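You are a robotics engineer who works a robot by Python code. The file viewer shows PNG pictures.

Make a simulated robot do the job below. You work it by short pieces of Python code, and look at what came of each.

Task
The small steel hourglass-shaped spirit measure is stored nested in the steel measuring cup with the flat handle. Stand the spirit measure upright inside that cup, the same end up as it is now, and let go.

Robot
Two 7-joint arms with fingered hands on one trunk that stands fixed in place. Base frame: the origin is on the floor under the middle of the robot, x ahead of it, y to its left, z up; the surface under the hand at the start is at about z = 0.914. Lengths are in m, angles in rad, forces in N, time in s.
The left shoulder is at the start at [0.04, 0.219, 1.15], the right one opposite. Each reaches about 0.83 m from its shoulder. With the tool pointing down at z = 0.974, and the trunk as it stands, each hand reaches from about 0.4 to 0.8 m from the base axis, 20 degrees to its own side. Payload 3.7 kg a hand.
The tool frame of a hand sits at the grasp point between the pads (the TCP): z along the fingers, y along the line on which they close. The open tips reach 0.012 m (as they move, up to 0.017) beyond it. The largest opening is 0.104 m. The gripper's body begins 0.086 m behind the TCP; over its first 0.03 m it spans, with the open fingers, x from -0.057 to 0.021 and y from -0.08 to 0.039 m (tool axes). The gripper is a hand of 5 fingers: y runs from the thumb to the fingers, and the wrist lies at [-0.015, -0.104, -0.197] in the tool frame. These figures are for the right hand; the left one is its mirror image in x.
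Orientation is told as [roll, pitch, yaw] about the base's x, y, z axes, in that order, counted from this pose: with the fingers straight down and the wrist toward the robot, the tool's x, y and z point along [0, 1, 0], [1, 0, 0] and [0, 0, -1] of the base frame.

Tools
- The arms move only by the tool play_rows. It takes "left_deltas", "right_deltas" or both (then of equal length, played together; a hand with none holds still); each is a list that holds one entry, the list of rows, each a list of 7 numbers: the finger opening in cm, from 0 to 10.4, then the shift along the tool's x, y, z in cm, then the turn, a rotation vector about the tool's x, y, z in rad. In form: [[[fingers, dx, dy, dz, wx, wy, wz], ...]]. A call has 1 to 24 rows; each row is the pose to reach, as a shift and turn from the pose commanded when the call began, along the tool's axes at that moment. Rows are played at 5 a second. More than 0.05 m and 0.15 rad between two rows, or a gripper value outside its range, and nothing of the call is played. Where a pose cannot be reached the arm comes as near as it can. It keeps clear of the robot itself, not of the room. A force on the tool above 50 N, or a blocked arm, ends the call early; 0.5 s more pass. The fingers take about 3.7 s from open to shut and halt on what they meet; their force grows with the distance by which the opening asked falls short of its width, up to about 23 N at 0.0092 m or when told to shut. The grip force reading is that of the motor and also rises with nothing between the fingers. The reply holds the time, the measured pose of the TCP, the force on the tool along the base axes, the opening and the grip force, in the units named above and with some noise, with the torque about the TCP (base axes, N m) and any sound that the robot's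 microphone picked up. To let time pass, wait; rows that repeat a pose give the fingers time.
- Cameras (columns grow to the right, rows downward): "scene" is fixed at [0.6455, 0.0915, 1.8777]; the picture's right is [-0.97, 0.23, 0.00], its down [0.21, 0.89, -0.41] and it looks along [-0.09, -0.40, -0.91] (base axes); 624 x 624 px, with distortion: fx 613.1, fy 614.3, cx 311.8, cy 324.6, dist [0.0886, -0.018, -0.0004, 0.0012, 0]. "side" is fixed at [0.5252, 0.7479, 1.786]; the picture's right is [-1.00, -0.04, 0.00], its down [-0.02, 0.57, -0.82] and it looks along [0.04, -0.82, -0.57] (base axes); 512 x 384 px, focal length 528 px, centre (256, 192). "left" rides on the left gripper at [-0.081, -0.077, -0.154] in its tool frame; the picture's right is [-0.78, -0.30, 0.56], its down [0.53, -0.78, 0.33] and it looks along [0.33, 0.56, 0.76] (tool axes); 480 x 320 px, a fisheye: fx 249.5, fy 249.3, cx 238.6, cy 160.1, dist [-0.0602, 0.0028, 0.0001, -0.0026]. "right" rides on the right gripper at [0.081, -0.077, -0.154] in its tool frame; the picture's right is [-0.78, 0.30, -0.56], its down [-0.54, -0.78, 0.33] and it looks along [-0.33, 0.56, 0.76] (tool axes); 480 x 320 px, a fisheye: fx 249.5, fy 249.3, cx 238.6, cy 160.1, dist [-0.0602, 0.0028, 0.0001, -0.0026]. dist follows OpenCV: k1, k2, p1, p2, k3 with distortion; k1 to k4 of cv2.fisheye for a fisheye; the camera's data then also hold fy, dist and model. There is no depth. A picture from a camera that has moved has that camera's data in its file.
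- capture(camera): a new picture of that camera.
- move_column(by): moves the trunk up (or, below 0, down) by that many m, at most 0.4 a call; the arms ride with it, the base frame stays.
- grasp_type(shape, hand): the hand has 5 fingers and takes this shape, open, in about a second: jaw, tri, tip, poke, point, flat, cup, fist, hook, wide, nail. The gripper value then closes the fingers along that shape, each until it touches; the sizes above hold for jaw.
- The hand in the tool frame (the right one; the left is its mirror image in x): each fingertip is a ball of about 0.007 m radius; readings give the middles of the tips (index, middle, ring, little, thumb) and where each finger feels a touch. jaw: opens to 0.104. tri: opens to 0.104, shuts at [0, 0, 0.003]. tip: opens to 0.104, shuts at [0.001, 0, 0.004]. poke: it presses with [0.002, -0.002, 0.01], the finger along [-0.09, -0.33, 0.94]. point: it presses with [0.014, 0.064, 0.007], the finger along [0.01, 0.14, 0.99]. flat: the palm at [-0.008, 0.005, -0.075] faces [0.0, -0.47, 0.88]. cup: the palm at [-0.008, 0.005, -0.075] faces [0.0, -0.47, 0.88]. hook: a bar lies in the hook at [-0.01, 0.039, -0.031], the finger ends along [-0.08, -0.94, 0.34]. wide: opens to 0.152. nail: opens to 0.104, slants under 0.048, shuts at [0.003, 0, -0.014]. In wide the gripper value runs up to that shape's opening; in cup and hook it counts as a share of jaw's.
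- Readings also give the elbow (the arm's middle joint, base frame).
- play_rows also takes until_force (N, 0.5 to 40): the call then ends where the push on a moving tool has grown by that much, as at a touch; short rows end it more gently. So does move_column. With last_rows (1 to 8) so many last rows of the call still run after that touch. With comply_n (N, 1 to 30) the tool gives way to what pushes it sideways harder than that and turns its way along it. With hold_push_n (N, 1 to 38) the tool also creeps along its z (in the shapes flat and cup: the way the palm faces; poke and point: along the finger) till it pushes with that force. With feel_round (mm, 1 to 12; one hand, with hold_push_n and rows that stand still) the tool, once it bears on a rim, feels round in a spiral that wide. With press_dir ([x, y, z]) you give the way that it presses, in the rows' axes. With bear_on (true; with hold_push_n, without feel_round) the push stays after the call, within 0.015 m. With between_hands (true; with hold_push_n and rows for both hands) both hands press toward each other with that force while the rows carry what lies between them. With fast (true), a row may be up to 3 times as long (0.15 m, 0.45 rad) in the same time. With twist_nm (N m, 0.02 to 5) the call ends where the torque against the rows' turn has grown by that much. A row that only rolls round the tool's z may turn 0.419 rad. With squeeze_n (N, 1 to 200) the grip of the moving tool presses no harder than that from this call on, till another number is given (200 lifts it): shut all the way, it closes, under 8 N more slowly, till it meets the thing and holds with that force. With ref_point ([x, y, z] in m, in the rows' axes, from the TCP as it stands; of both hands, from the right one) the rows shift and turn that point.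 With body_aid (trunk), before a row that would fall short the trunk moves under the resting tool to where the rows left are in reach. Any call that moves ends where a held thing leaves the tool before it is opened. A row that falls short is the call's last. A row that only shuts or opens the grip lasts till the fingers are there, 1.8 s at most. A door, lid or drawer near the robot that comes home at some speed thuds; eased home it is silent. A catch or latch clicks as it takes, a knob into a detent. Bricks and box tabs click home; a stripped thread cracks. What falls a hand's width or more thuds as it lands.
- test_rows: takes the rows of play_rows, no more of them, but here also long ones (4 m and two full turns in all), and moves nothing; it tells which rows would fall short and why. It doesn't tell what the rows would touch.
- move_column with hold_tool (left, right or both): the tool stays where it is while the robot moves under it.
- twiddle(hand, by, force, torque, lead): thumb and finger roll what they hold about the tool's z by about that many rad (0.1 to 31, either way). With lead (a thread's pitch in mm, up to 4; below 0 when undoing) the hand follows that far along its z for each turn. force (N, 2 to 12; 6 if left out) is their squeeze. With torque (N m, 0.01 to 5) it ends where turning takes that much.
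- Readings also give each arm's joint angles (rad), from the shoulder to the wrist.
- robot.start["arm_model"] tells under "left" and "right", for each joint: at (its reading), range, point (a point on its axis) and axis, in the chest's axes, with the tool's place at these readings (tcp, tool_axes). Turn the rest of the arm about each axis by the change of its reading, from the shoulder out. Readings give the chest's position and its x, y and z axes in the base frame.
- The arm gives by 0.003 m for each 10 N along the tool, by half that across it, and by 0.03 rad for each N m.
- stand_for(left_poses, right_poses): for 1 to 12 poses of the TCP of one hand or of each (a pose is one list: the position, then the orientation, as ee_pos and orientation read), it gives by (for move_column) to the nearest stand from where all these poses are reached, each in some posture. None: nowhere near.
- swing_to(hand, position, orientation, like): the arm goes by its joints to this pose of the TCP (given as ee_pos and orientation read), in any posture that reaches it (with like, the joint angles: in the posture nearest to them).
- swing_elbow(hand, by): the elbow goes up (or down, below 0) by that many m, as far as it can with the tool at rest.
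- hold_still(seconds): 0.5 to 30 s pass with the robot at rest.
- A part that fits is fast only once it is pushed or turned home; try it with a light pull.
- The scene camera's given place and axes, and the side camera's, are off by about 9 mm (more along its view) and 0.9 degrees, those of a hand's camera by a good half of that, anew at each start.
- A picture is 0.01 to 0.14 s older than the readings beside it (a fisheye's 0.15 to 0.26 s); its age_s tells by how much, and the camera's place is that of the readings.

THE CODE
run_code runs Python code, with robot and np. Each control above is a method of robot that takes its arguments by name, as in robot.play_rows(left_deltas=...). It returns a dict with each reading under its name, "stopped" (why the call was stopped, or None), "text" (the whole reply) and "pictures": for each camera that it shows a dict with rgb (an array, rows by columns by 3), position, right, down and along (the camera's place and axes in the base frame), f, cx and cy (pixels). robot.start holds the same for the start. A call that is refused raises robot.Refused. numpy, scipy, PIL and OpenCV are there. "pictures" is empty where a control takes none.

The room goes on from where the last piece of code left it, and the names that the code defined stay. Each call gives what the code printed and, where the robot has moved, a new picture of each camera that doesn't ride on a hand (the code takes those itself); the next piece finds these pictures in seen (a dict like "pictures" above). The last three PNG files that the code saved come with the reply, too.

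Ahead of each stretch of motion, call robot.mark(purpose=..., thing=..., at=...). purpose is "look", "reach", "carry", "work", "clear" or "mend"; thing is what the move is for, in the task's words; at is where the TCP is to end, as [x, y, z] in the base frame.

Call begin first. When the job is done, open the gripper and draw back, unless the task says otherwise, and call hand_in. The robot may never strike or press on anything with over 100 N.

Request:
begin()

```text
The code runs in /workdir/runs/start0.
clock: 0.0
left_ee_pos: [0.3562, -0.0567, 1.262]
left_orientation: [0.0, 0.0, 0.001]
left_contact_force: [-0.8, 0.7, 0.5]
left_ft_torque: [-0.02, 0.02, -0.02]
left_grip_width: 0.1037
left_grasp_force: 0.0
left_shape: jaw
left_fingertips: [[-0.0065, 0.0578, 0.0027], [0.0106, 0.0594, 0.0042], [0.0277, 0.0596, 0.0004], [0.042, 0.0568, -0.019], [0.0003, -0.0592, 0.0021]]
left_joint angles: [2.484, 0.155, -1.497, 1.593, 1.838, -1.674, 1.464]
left_elbow: [0.228, 0.2503, 1.4002]
right_ee_pos: [0.3455, -0.4192, 1.1716]
right_orientation: [0.0, -0.001, 0.0]
right_contact_force: [-0.6, -0.1, 0.3]
right_ft_torque: [0.0, -0.01, 0.03]
right_grip_width: 0.1038
right_grasp_force: 0.0
right_shape: jaw
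right_fingertips: [[0.006, 0.0582, 0.0027], [-0.0113, 0.0589, 0.0037], [-0.0283, 0.0596, 0.0004], [-0.0428, 0.0572, -0.0194], [0.0004, -0.06, 0.0023]]
right_joint angles: [0.682, 1.794, -0.01, 1.993, 1.785, -1.504, 0.408]
right_elbow: [0.008, -0.5287, 1.2189]
trunk travel left (down, up): [-0.387, 0.084]
chest position: [-0.0002, -0.0022, 1.1494]
chest axes: [[1.0, 0.0, -0.0005], [0.0, 1.0, 0.0022], [0.0005, -0.0022, 1.0]]
at 0 s; pictures: scene, side
```

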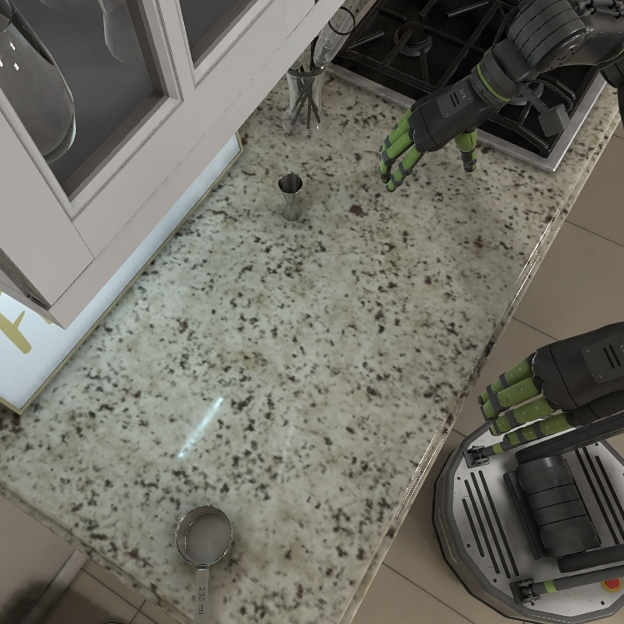

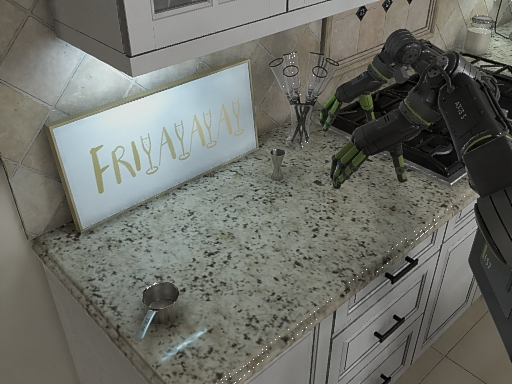

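```python
import numpy as np, cv2
from PIL import Image
print(robot.start.keys())
P=robot.start['pictures']
for k,v in P.items():
    print(k,{a:(b if a!='rgb' else b.shape) for a,b in v.items()})
print(robot.start['arm_model'])
def crop(img,x0,y0,x1,y1,s,name):
    im=Image.fromarray(img[y0:y1,x0:x1]).resize(((x1-x0)*s,(y1-y0)*s),Image.BICUBIC); im.save(name)
crop(P['scene']['rgb'],250,155,330,235,10,'a.png')
crop(P['scene']['rgb'],150,484,270,624,7,'b.png')
crop(P['side']['rgb'],248,135,308,195,14,'c.png')
```

```text
dict_keys(['stopped', 'text', 'clock', 'left_ee_pos', 'left_orientation', 'left_contact_force', 'left_ft_torque', 'left_grip_width', 'left_grasp_force', 'left_shape', 'left_fingertips', 'left_joint angles', 'left_elbow', 'right_ee_pos', 'right_orientation', 'right_contact_force', 'right_ft_torque', 'right_grip_width', 'right_grasp_force', 'right_shape', 'right_fingertips', 'right_joint angles', 'right_elbow', 'trunk travel left (down, up)', 'chest position', 'chest axes', 'pictures', 'arm_model'])
scene {'position': array([0.6455, 0.0915, 1.8777]), 'right': array([-0.9741,  0.2263,  0.    ]), 'down': array([ 0.2063,  0.8882, -0.4106]), 'along': array([-0.0929, -0.3999, -0.9118]), 'f': 613.1, 'cx': 311.8, 'cy': 324.6, 'fy': 614.3, 'dist': array([ 0.0886, -0.018 , -0.0004,  0.0012,  0.    ]), 'model': 'radial', 'age_s': 0.116, 'rgb': (624, 624, 3)}
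right {'position': array([ 0.268 , -0.3381,  1.325 ]), 'right': array([ 0.2965, -0.7765,  0.5561]), 'down': array([-0.7772, -0.5346, -0.332 ]), 'along': array([ 0.555 , -0.3339, -0.7619]), 'f': 249.5, 'cx': 238.6, 'cy': 160.1, 'fy': 249.3, 'dist': array([-0.0602,  0.0028,  0.0001, -0.0026]), 'model': 'fisheye', 'age_s': 0.192, 'rgb': (320, 480, 3)}
left {'position': array([ 0.2799, -0.1367,  1.4163]), 'right': array([-0.2956, -0.776 , -0.557 ]), 'down': array([-0.7772,  0.5345, -0.3321]), 'along': array([ 0.5555,  0.3348, -0.7611]), 'f': 249.5, 'cx': 238.6, 'cy': 160.1, 'fy': 249.3, 'dist': array([-0.0602,  0.0028,  0.0001, -0.0026]), 'model': 'fisheye', 'age_s': 0.237, 'rgb': (320, 480, 3)}
side {'position': array([0.5252, 0.7479, 1.786 ]), 'right': array([-0.9991, -0.0428,  0.    ]), 'down': array([-0.0244,  0.5697, -0.8215]), 'along': array([ 0.0351, -0.8207, -0.5702]), 'f': 527.5, 'cx': 256.0, 'cy': 192.0, 'age_s': 0.087, 'rgb': (384, 512, 3)}
{'left': {'at': [2.48291, 0.15551, -1.49802, 1.59436, 1.83818, -1.67447, 1.46398], 'range': [[-1.15192, 2.96706], [-0.40143, 2.56563], [-2.56563, 2.56563], [0.03491, 2.51327], [-2.86234, 2.86234], [-2.00713, 2.00713], [-3.00197, 3.00197]], 'point': [[0.0394, 0.1531, 0.0003], [0.0394, 0.2216, 0.0001], [0.0969, 0.2365, 0.0745], [0.2318, 0.2516, 0.2513], [0.246, 0.1617, 0.2811], [0.2506, -0.0351, 0.3111], [0.2837, -0.0353, 0.2671]], 'axis': [[0.0, -1.0, 0.0022], [-0.7912, 0.0013, 0.6116], [-0.6042, -0.1566, -0.7813], [0.7959, -0.0731, -0.6009], [-0.0228, 0.9884, -0.1504], [-0.7937, -0.1093, -0.5984], [-0.6022, 0.0029, 0.7983]], 'slides': [False, False, False, False, False, False, False], 'tcp': [0.3551, -0.0509, 0.1139], 'tool_axes': [[-0.0005, 1.0, -0.0039], [1.0, 0.0005, 0.0005], [0.0005, -0.0039, -1.0]]}, 'right': {'at': [0.68225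, 1.79472, -0.01047, 1.99247, 1.7853, -1.50412, 0.40788], 'range': [[-1.15192, 2.96706], [-0.40143, 2.56563], [-2.56563, 2.56563], [0.03491, 2.51327], [-2.86234, 2.86234], [-2.00713, 2.00713], [-3.00197, 3.00197]], 'point': [[0.0394, -0.1481, 0.0009], [0.0394, -0.2166, 0.0011], [0.0261, -0.3094, 0.0177], [0.0106, -0.5258, 0.0689], [0.0867, -0.5063, 0.1237], [0.2402, -0.4271, 0.2227], [0.2733, -0.4272, 0.1788]], 'axis': [[0.0, -1.0, 0.0022], [-0.7758, -0.0014, -0.631], [-0.1401, -0.9747, 0.1744], [-0.6071, 0.2237, 0.7625], [0.771, 0.3981, 0.497], [0.3171, -0.9169, 0.2424], [0.6024, -0.0027, -0.7982]], 'slides': [False, False, False, False, False, False, False], 'tcp': [0.3448, -0.4127, 0.0255], 'tool_axes': [[-0.0006, 1.0, -0.0038], [1.0, 0.0006, 0.0007], [0.0007, -0.0038, -1.0]]}}
at 0 s; pictures: a.png, b.png, c.png
```

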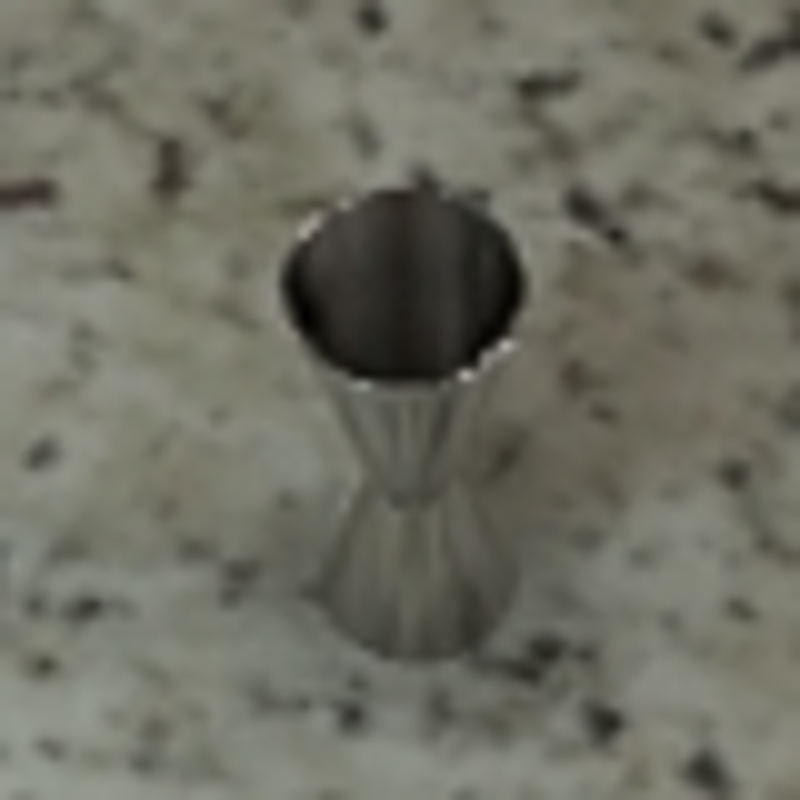

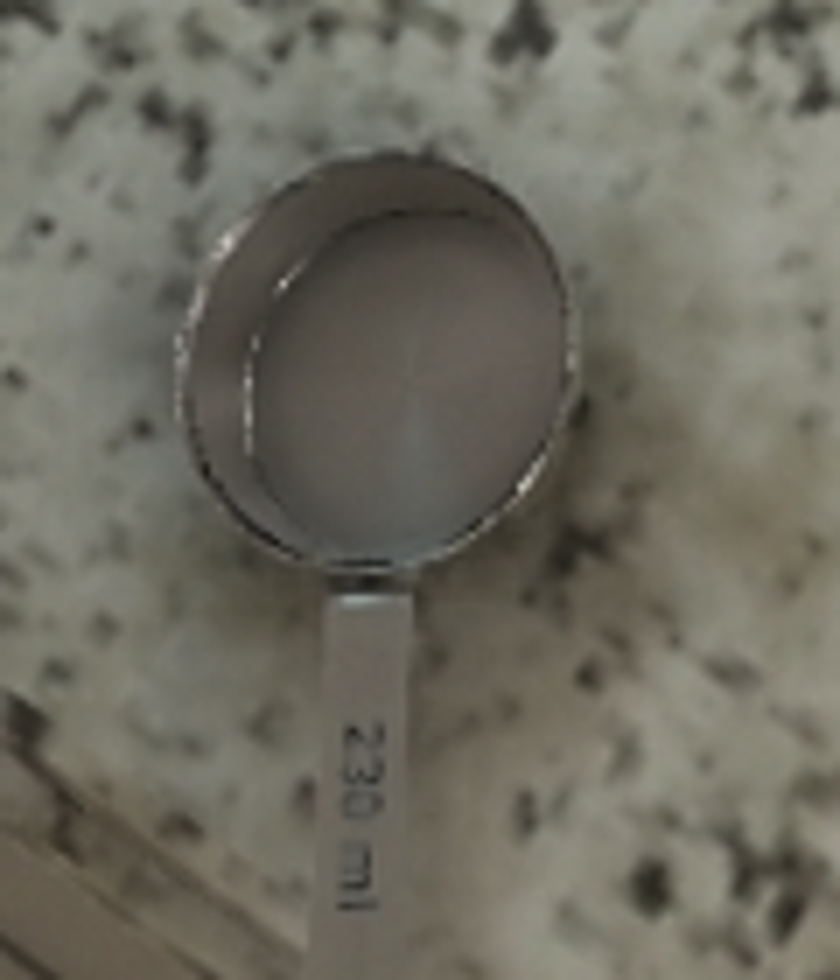

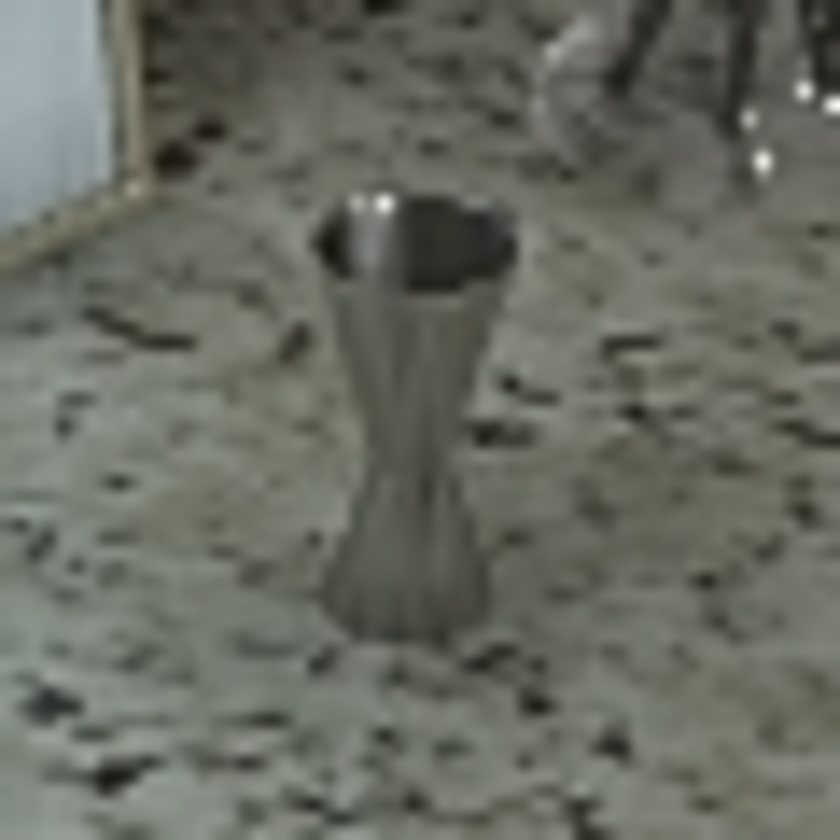

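```python
def ray(c,u,v):
    K=np.array([[c['f'],0,c['cx']],[0,c.get('fy',c['f']),c['cy']],[0,0,1.]])
    p=np.array([[[u,v]]],float)
    if c.get('model')=='fisheye': n=cv2.fisheye.undistortPoints(p,K,np.array(c['dist']))[0,0]
    elif 'dist' in c: n=cv2.undistortPoints(p,K,np.array(c['dist']))[0,0]
    else: n=np.array([(u-c['cx'])/c['f'],(v-c['cy'])/c['f']])
    d=n[0]*c['right']+n[1]*c['down']+c['along']; return np.array(c['position']),d/np.linalg.norm(d)
def proj(c,X):
    X=np.atleast_2d(X)-c['position']; Y=np.stack([X@c['right'],X@c['down'],X@c['along']],1)
    K=np.array([[c['f'],0,c['cx']],[0,c.get('fy',c['f']),c['cy']],[0,0,1.]])
    if c.get('model')=='fisheye': return cv2.fisheye.projectPoints(Y[None],np.zeros(3),np.zeros(3),K,np.array(c['dist']))[0][0]
    return cv2.projectPoints(Y,np.zeros(3),np.zeros(3),K,np.array(c.get('dist',np.zeros(5))))[0][:,0]
def onz(c,u,v,z):
    o,d=ray(c,u,v); return o+d*(z-o[2])/d[2]
def tri(rs):
    A=np.zeros((3,3));b=np.zeros(3)
    for o,d in rs:
        M=np.eye(3)-np.outer(d,d);A+=M;b+=M@o
    X=np.linalg.solve(A,b)
    return X,[np.linalg.norm(np.cross(X-o,d)) for o,d in rs]
S=P['scene'];D=P['side']
top_s=(250+404/10-.5,155+287/10-.5); top_d=(248+415/14-.5,135+243/14-.5)
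bot_s=(250+417/10-.5,155+580/10-.5); bot_d=(248+407/14-.5,135+598/14-.5)
print('top',tri([ray(S,*top_s),ray(D,*top_d)]))
print('bot',tri([ray(S,*bot_s),ray(D,*bot_d)]))
print(onz(S,*bot_s,.914),onz(D,*bot_d,.914))
cup_s=(150+378/7-.5,484+361/7-.5)
print('cup',tri([ray(S,*cup_s),ray(D,160,294)]))
crop(D['rgb'],120,270,200,350,11,'a.png')
crop(P['left']['rgb'],0,0,480,320,2,'b.png')
crop(P['right']['rgb'],0,0,480,320,2,'c.png')
```

```text
top (array([ 0.52780628, -0.54977474,  1.0228764 ]), [np.float64(0.007477325885780498), np.float64(0.007477325885780775)])
bot (array([ 0.5278323 , -0.5504328 ,  0.93639863]), [np.float64(0.007779417992579662), np.float64(0.007779417992579698)])
[ 0.53295703 -0.56362017  0.914     ] [ 0.52013389 -0.58811211  0.914     ]
cup (array([ 0.76537626, -0.02774095,  0.98092539]), [np.float64(0.005777202149021983), np.float64(0.005777202149022336)])
at 0 s; pictures: a.png, b.png, c.png
```

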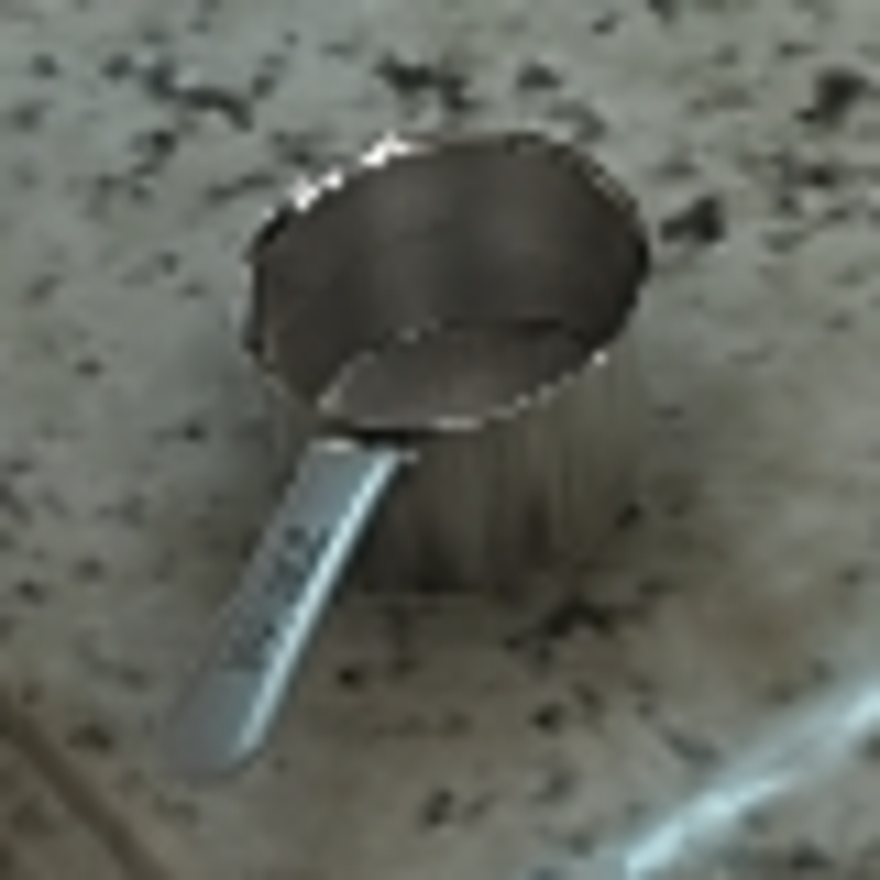

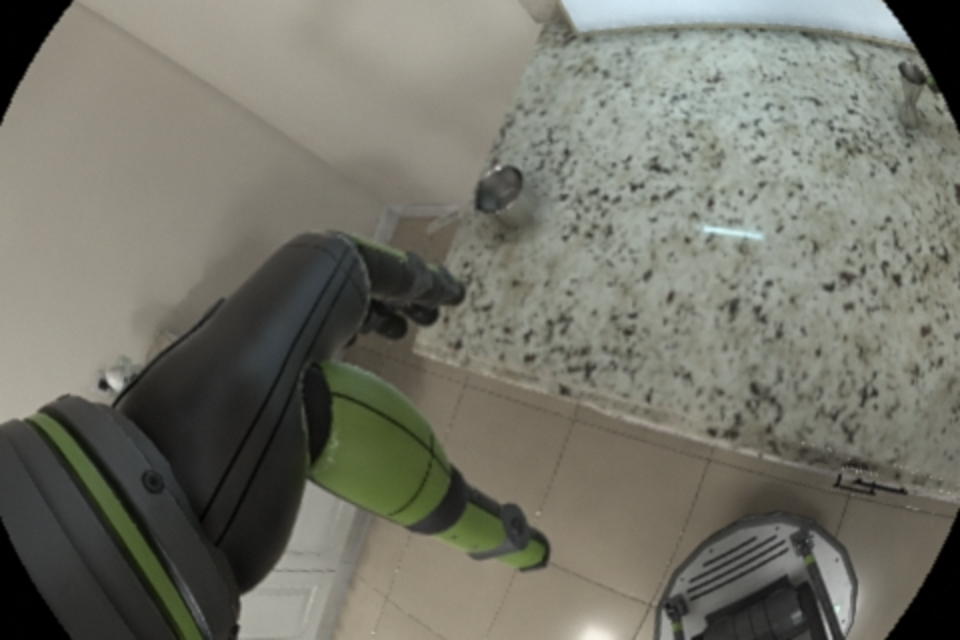

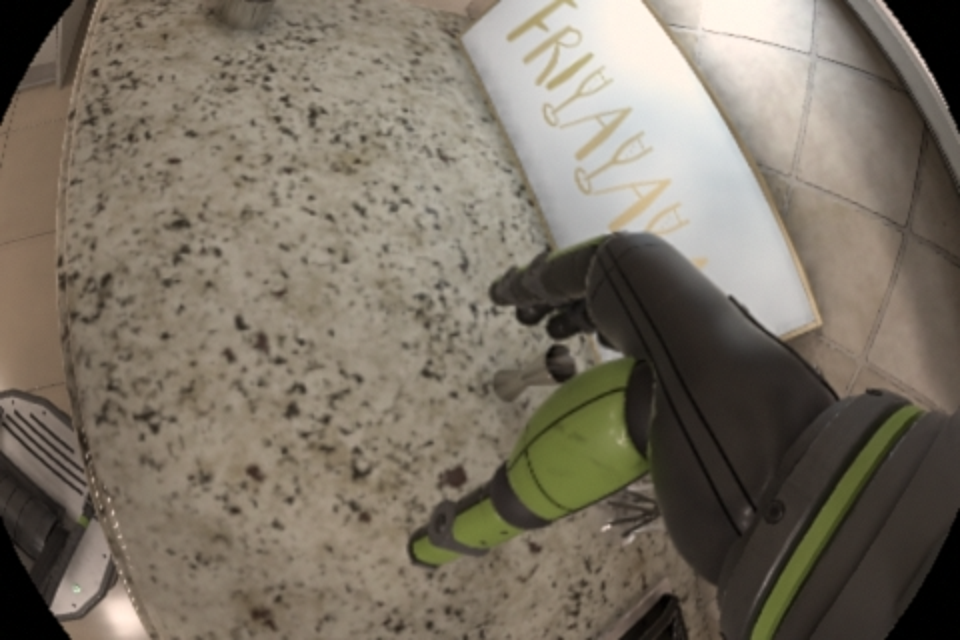

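```python
def ortho(c,x0=0.15,x1=1.05,y0=-0.85,y1=0.2,res=0.0015,z=.914):
    xs=np.arange(x1,x0,-res); ys=np.arange(y1,y0,-res)
    X,Y=np.meshgrid(xs,ys,indexing='ij')
    pts=np.stack([X.ravel(),Y.ravel(),np.full(X.size,z)],1)
    uv=proj(c,pts).astype(np.float32).reshape(X.shape+(2,))
    return cv2.remap(c['rgb'],uv[...,0],uv[...,1],cv2.INTER_CUBIC)
O={k:ortho(P[k]) for k in P}
Image.fromarray(np.vstack([np.hstack([O['scene'],O['side']]),np.hstack([O['left'],O['right']])])).save('a.png')
crop(P['right']['rgb'],235,160,305,215,12,'b.png')
crop(P['left']['rgb'],205,70,285,130,11,'c.png')
```

```text
at 0 s; pictures: a.png, b.png, c.png
```

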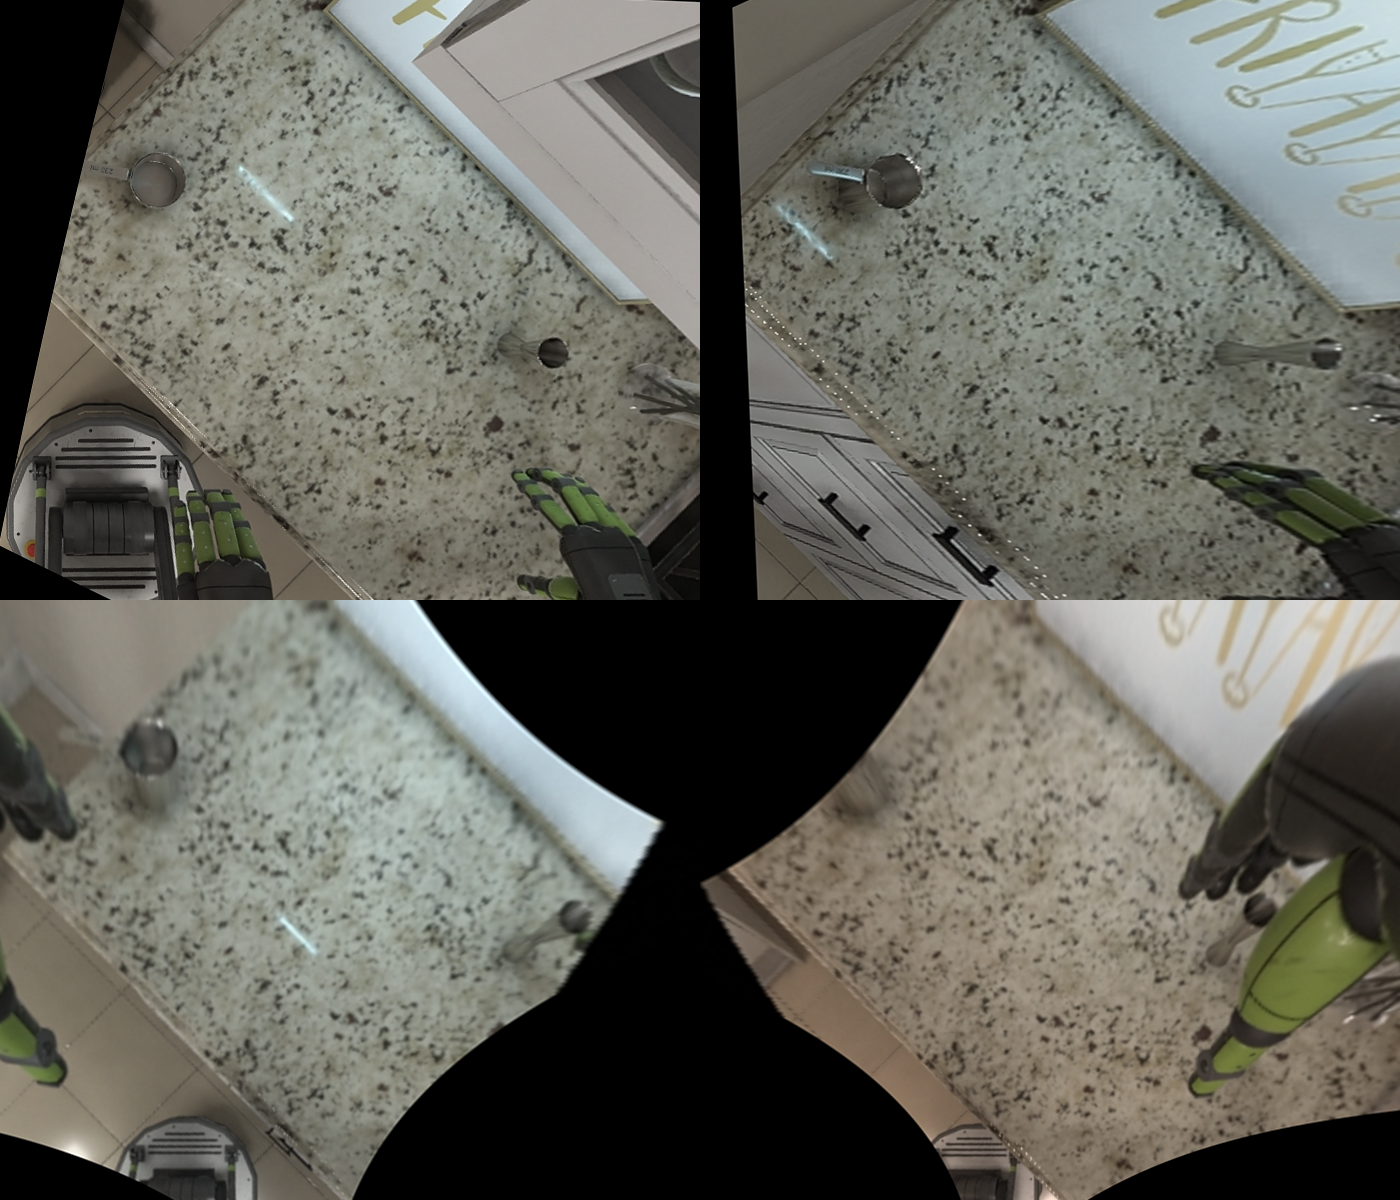

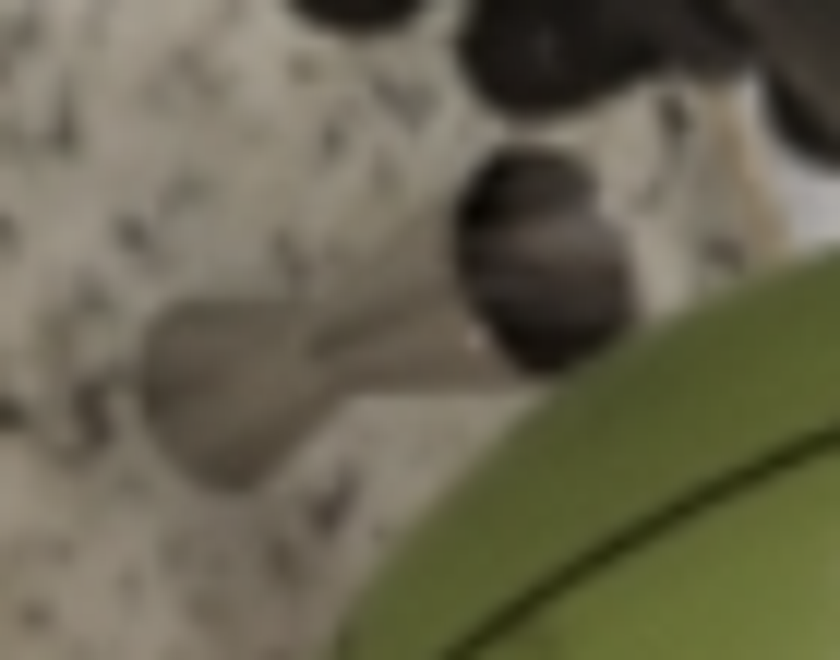

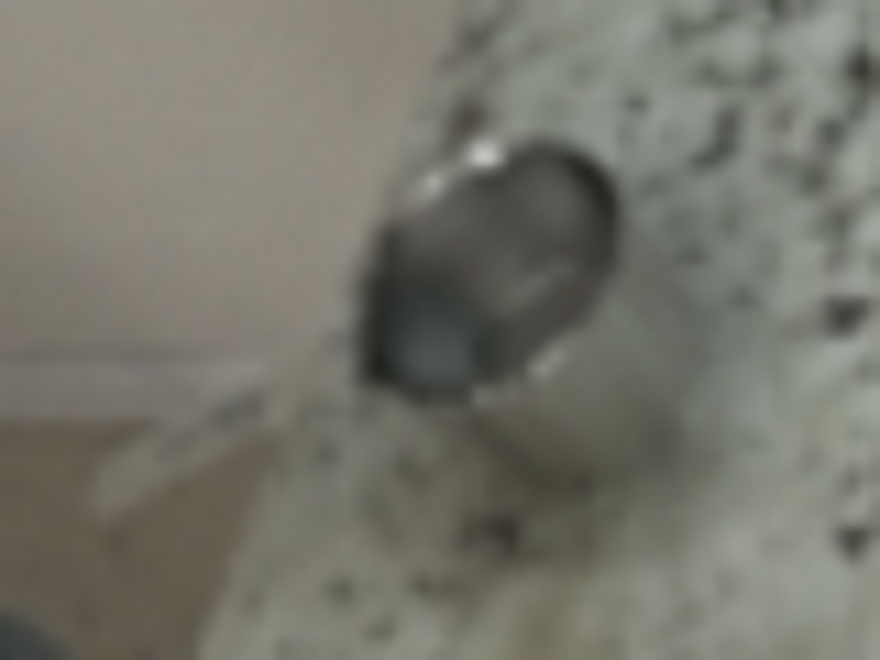

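```python
from scipy.optimize import least_squares
from scipy.spatial.transform import Rotation as Rot
RES=0.0015;X1=1.05;Y1=0.2
def g(im):
    a=cv2.cvtColor(im,cv2.COLOR_RGB2GRAY).astype(np.float32)
    return cv2.GaussianBlur(a,(0,0),1.3)-cv2.GaussianBlur(a,(0,0),8)
def matches(ref,cam,step=20,h=16,sr=26,thr=0.72,z=.914):
    A=g(ortho(ref,z=z));B=g(ortho(cam,z=z));out={}
    for i in range(h+sr,A.shape[0]-h-sr,step):
        for j in range(h+sr,A.shape[1]-h-sr,step):
            t=A[i-h:i+h+1,j-h:j+h+1]
            if t.std()<3: continue
            r=cv2.matchTemplate(B[i-h-sr:i+h+sr+1,j-h-sr:j+h+sr+1],t,cv2.TM_CCOEFF_NORMED)
            _,m,_,(b,a)=cv2.minMaxLoc(r)
            if m<thr or a in(0,2*sr) or b in(0,2*sr): continue
            r2=r.copy(); r2[max(0,a-4):a+5,max(0,b-4):b+5]=0
            if r2.max()>0.8*m: continue
            da=.5*(r[a-1,b]-r[a+1,b])/(r[a-1,b]-2*m+r[a+1,b]); db=.5*(r[a,b-1]-r[a,b+1])/(r[a,b-1]-2*m+r[a,b+1])
            p=np.array([X1-i*RES,Y1-j*RES,z]); q=np.array([X1-(i+a+da-sr)*RES,Y1-(j+b+db-sr)*RES,z])
            out[(i,j)]=(proj(ref,p)[0],proj(cam,q)[0],p,q)
    return out
M={k:matches(S,P[k]) for k in ['side','left','right']}
print({k:len(v) for k,v in M.items()})
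def adj(c,p):
    Rm=np.stack([c['right'],c['down'],c['along']],1)
    R2=Rm@Rot.from_rotvec(p[3:6]).as_matrix()
    d=dict(c); d['position']=c['position']+Rm@p[:3]; d['right'],d['down'],d['along']=R2.T; return d
def rays(c,uv):
    K=np.array([[c['f'],0,c['cx']],[0,c.get('fy',c['f']),c['cy']],[0,0,1.]])
    p=np.array(uv,float).reshape(-1,1,2)
    if c.get('model')=='fisheye': n=cv2.fisheye.undistortPoints(p,K,np.array(c['dist']))[:,0]
    else: n=cv2.undistortPoints(p,K,np.array(c.get('dist',np.zeros(5))))[:,0]
    return n[:,:1]*c['right']+n[:,1:]*c['down']+c['along']
def onzs(c,uv,z):
    d=rays(c,uv); return c['position']+d*((z-c['position'][2])/d[:,2:])
names=['scene','side','left','right']
sig={'scene':[.005,.005,.008,.009,.009,.009],'side':[.005,.005,.008,.009,.009,.009],'left':[.003,.003,.004,.005,.005,.005],'right':[.003,.003,.004,.005,.005,.005]}
def res(x,parts=False):
    C={k:adj(P[k],x[6*i:6*i+6]) for i,k in enumerate(names)}; z=x[24]
    r=[]
    for k in M:
        a=np.array([m[0] for m in M[k].values()]);b=np.array([m[1] for m in M[k].values()])
        e=(proj(C[k],onzs(C['scene'],a,z))-b)/0.4
        n=np.linalg.norm(e,axis=1,keepdims=True)
        if parts: print(k,np.median(n)*.4,(n>4).sum())
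        r.append((e*np.sqrt(np.log1p(n**2))/np.maximum(n,1e-9)).ravel())
    for i,k in enumerate(names): r.append(x[6*i:6*i+6]/sig[k])
    r.append([(z-.914)/.003])
    return np.concatenate(r)
x0=np.zeros(25);x0[24]=.914
sol=least_squares(res,x0,x_scale=0.005)
res(sol.x,True); print(sol.x[:24].reshape(4,6).round(4),sol.x[24])
C={k:adj(P[k],sol.x[6*i:6*i+6]) for i,k in enumerate(names)}
top_r=(235+545/12-.5,160+260/12-.5)
print('top',tri([ray(C['scene'],*top_s),ray(C['side'],*top_d),ray(C['right'],*top_r)]))
print('bot',tri([ray(C['scene'],*bot_s),ray(C['side'],*bot_d)]))
cup_d=(120+448/11-.5,270+280/11-.5);cup_l=(205+490/11-.5,70+272/11-.5)
print('cup',tri([ray(C['scene'],*cup_s),ray(C['side'],*cup_d),ray(C['left'],*cup_l)]))
```

```text
{'side': 439, 'left': 371, 'right': 386}
side 0.06700966324594373 1
left 0.061401139851727106 10
right 0.07597049353277287 13
[[-0.0002 -0.0019 -0.0002  0.007   0.0077 -0.0002]
 [-0.0031  0.0015  0.0039 -0.0044  0.001   0.0028]
 [ 0.0026 -0.0012 -0.0021 -0.007   0.0042 -0.0004]
 [-0.0016 -0.0024 -0.0065  0.0019  0.0003 -0.0022]] 0.9119159991421987
top (array([ 0.52181565, -0.57467887,  1.00011319]), [np.float64(0.00023147877249771222), np.float64(0.00021385576754858897), np.float64(9.38152387057816e-05)])
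bot (array([ 0.52164183, -0.57491431,  0.91210033]), [np.float64(0.00011876571406508234), np.float64(0.00011876571406500152)])
cup (array([ 0.76542894, -0.03714184,  0.96104526]), [np.float64(0.0009393339408535482), np.float64(0.0004862559948395636), np.float64(0.0007897229342836357)])
at 0 s; pictures: none, as the robot has not moved
```

```python
Z0=sol.x[24]
def circ(c,r,z,n=60):
    t=np.linspace(0,2*np.pi,n); return np.stack([c[0]+r*np.cos(t),c[1]+r*np.sin(t),np.full(n,z)],1)
def over(c,curves,box,s):
    x0,y0,x1,y1=box
    im=cv2.resize(c['rgb'][y0:y1,x0:x1],None,fx=s,fy=s,interpolation=cv2.INTER_CUBIC).copy()
    for cv in curves:
        uv=(proj(c,cv)-[x0,y0]+.5)*s
        for p in uv: cv2.circle(im,(int(p[0]),int(p[1])),1,(255,0,0),-1)
    return im
J=np.array([0.5217,-0.5748]);CU=np.array([0.7655,-0.0365])
jc=[circ(J,.0215,Z0+.088),circ(J,.019,Z0),circ(J,.008,Z0+.038,20)]
cc=[circ(CU,.040,Z0+.051),circ(CU,.036,Z0+.001)]
Image.fromarray(np.hstack([over(C['scene'],jc,(270,165,312,225),10),over(C['side'],jc,(258,135,298,195),10),over(C['right'],jc,(240,160,300,220),10)])).save('a.png')
Image.fromarray(np.hstack([over(C['scene'],cc,(168,500,240,572),8),over(C['side'],cc,(130,270,190,342),8),over(C['left'],cc,(225,65,280,137),8)])).save('b.png')
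# cabinet corner
print('cab',tri([ray(C['scene'],65,329),ray(C['side'],133,77)]))
print('door',tri([ray(C['scene'],49,306),ray(C['side'],131,56)]))
print('sign',onz(C['scene'],243,150,Z0),onz(C['scene'],21,413,Z0),onz(C['side'],258,148,Z0),onz(C['side'],82,232,Z0))
print('vase',onz(C['scene'],303,125,Z0),onz(C['side'],300,140,Z0),tri([ray(C['scene'],306,67),ray(C['side'],301,100)]))
print('glass',tri([ray(C['scene'],343,20),ray(C['side'],320,72)]))
Image.fromarray(np.hstack([cv2.resize(S['rgb'][0:150,250:400],None,fx=5,fy=5,interpolation=cv2.INTER_CUBIC),cv2.resize(D['rgb'][30:180,230:380],None,fx=5,fy=5,interpolation=cv2.INTER_CUBIC)])).save('c.png')
```

```text
cab (array([ 0.79546339, -0.1682003 ,  1.3962436 ]), [np.float64(0.0010959956861278965), np.float64(0.001095995686127677)])
door (array([ 0.79386664, -0.16987022,  1.43592307]), [np.float64(0.0008801843915073716), np.float64(0.0008801843915075339)])
sign [ 0.58279105 -0.73945196  0.911916  ] [ 1.02430385 -0.29430806  0.911916  ] [ 0.58356922 -0.74618106  0.911916  ] [ 1.02440312 -0.29771081  0.911916  ]
vase [ 0.45321506 -0.77441332  0.911916  ] [ 0.44508977 -0.80435936  0.911916  ] (array([ 0.45315917, -0.74125185,  1.08647031]), [np.float64(0.0013960862586720332), np.float64(0.0013960862586720032)])
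glass (array([ 0.40207221, -0.71300041,  1.18971047]), [np.float64(0.0005282955432599788), np.float64(0.0005282955432595567)])
at 0 s; pictures: a.png, b.png, c.png
```

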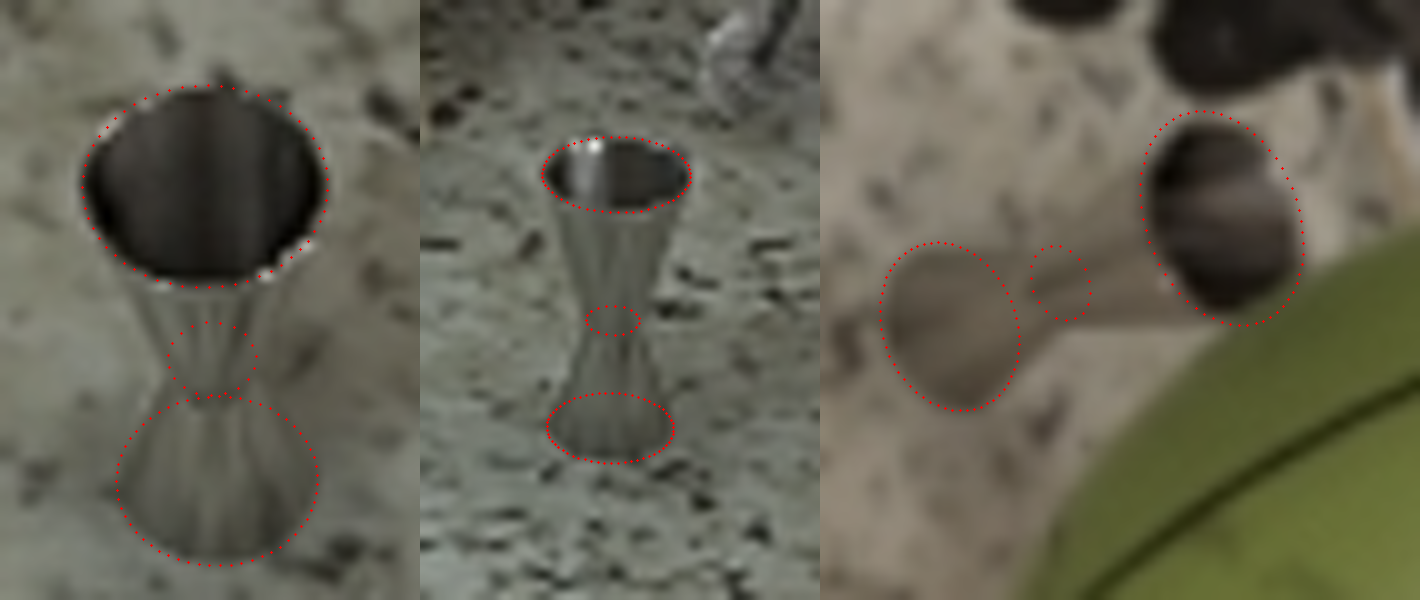

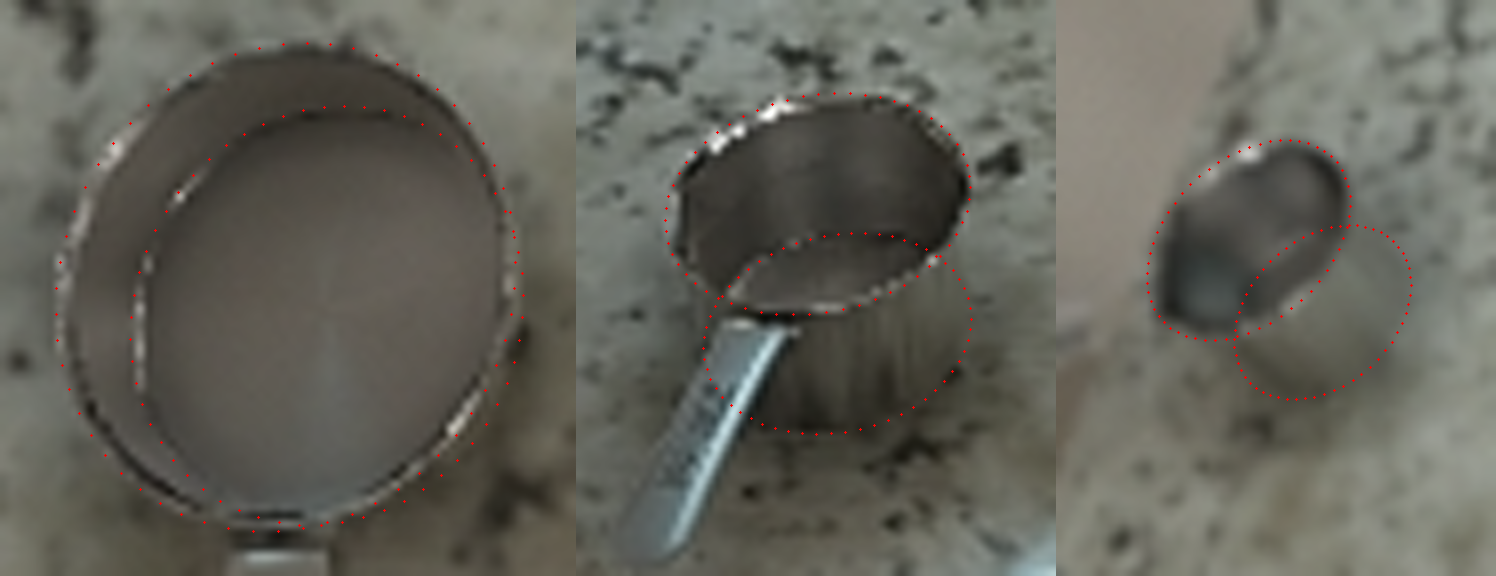

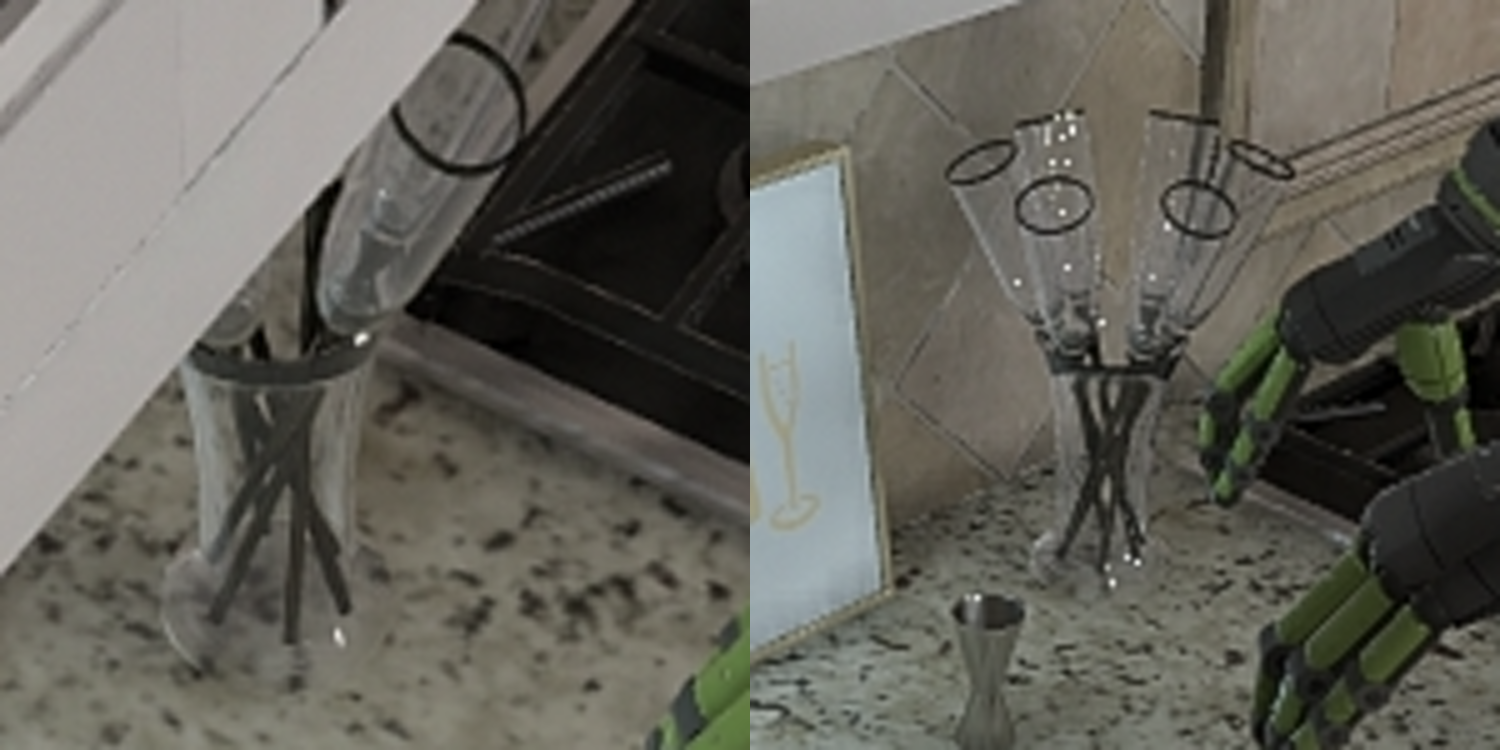

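```python
RREF=np.array([[0,1,0],[1,0,0],[0,0,-1.]]).T
def Rof(rpy): return Rot.from_euler('xyz',rpy).as_matrix()@RREF
def rpyof(R): return Rot.from_matrix(R@RREF.T).as_euler('xyz')
def mkrows(p0,R0,poses):
    rows=[]
    for gr,p,R in poses:
        rows.append([float(gr)]+list(map(float,100*R0.T@(p-p0)))+list(map(float,Rot.from_matrix(R0.T@R).as_rotvec())))
    return [rows]
st=robot.start
p_cmd=np.array(st['right_ee_pos']);R_cmd=Rof(st['right_orientation'])
GP=np.array([-0.002,0,0.009])
for roll,pitch,yawc in [(0,0,10),(20,-8,-17),(25,-6,-25),(30,0,-33),(30,-5,-28)]:
    Rg=Rof(np.radians([roll,pitch,-60]));Rc=Rof(np.radians([roll,pitch,yawc]))
    pg=np.array([*J,Z0+.075])-Rg@GP; pc=np.array([*CU,Z0+.077])-Rc@GP
    w=np.array([-0.015,-0.104,-0.197]); sh=np.array([.0392,-.2188,1.15])
    print(roll,pitch,'wrist',(pg+Rg@w).round(3),(pc+Rc@w).round(3),np.linalg.norm(pc+Rc@w-sh).round(3))
    up=np.array([0,0,.075])
    t=robot.test_rows(right_deltas=mkrows(p_cmd,R_cmd,[(7,pg+up,Rg),(7,pg,Rg),(4,pg+up,Rg),(4,pc+up,Rc),(4,pc,Rc)]))
    print(t['text'])
Image.fromarray(np.hstack([cv2.resize(S['rgb'][60:210,360:510],None,fx=5,fy=5,interpolation=cv2.INTER_CUBIC),cv2.resize(D['rgb'][50:200,300:450],None,fx=5,fy=5,interpolation=cv2.INTER_CUBIC)])).save('a.png')
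# tool-frame grid on the hand camera
tips=np.array(st['right_fingertips'])@R_cmd.T+p_cmd
im=over(C['right'],[tips]+[np.array([[0,y,z] for z in np.arange(-.1,.011,.005)])@R_cmd.T+p_cmd for y in(-.06,-.04,-.02,0,.02,.04,.06)],(180,90,400,310),5)
for p in (proj(C['right'],tips)-[180,90]+.5)*5: cv2.circle(im,(int(p[0]),int(p[1])),5,(0,255,255),-1)
for p in (proj(P['right'],tips)-[180,90]+.5)*5: cv2.circle(im,(int(p[0]),int(p[1])),5,(255,255,0),-1)
Image.fromarray(im).save('b.png')
```

```text
0 0 wrist [ 0.458 -0.491  1.193] [ 0.665 -0.067  1.195] 0.646
right hand would fall short: row 4, 5 (row 4: joint 1, 2 at its end (1 is at the shoulder); short by 0.255 m and 0.524 rad; no clear posture reaches the last pose from here; it does with the tool turned by [0.087, -0.524, 0.0] rad about the base axes; with body_aid the robot looks for a place from which the rows are in reach)
right fingertips at the last pose, as now bent (base frame): [[0.821, -0.016, 0.996], [0.825, -0.032, 0.995], [0.828, -0.049, 0.999], [0.829, -0.064, 1.018], [0.707, -0.042, 0.997]]
20 -8 wrist [ 0.385 -0.504  1.16 ] [ 0.618 -0.078  1.162] 0.596
every row is in reach
right fingertips at the last pose, as now bent (base frame): [[0.821, -0.045, 1.007], [0.818, -0.06, 1.0], [0.813, -0.077, 0.998], [0.804, -0.096, 1.01], [0.708, -0.017, 0.989]]
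25 -6 wrist [ 0.375 -0.518  1.156] [ 0.613 -0.074  1.158] 0.592
every row is in reach
right fingertips at the last pose, as now bent (base frame): [[0.819, -0.053, 1.005], [0.814, -0.068, 0.997], [0.807, -0.083, 0.994], [0.795, -0.102, 1.004], [0.711, -0.01, 0.991]]
30 0 wrist [ 0.371 -0.542  1.159] [ 0.616 -0.076  1.161] 0.594
every row is in reach
right fingertips at the last pose, as now bent (base frame): [[0.816, -0.062, 1.0], [0.809, -0.074, 0.99], [0.8, -0.088, 0.985], [0.786, -0.106, 0.994], [0.715, -0.003, 0.998]]
30 -5 wrist [ 0.363 -0.529  1.149] [ 0.607 -0.082  1.151] 0.584
every row is in reach
right fingertips at the last pose, as now bent (base frame): [[0.817, -0.057, 1.005], [0.812, -0.07, 0.995], [0.805, -0.085, 0.99], [0.792, -0.104, 0.999], [0.712, -0.007, 0.992]]
at 0 s; pictures: scene, side, a.png, b.png
```

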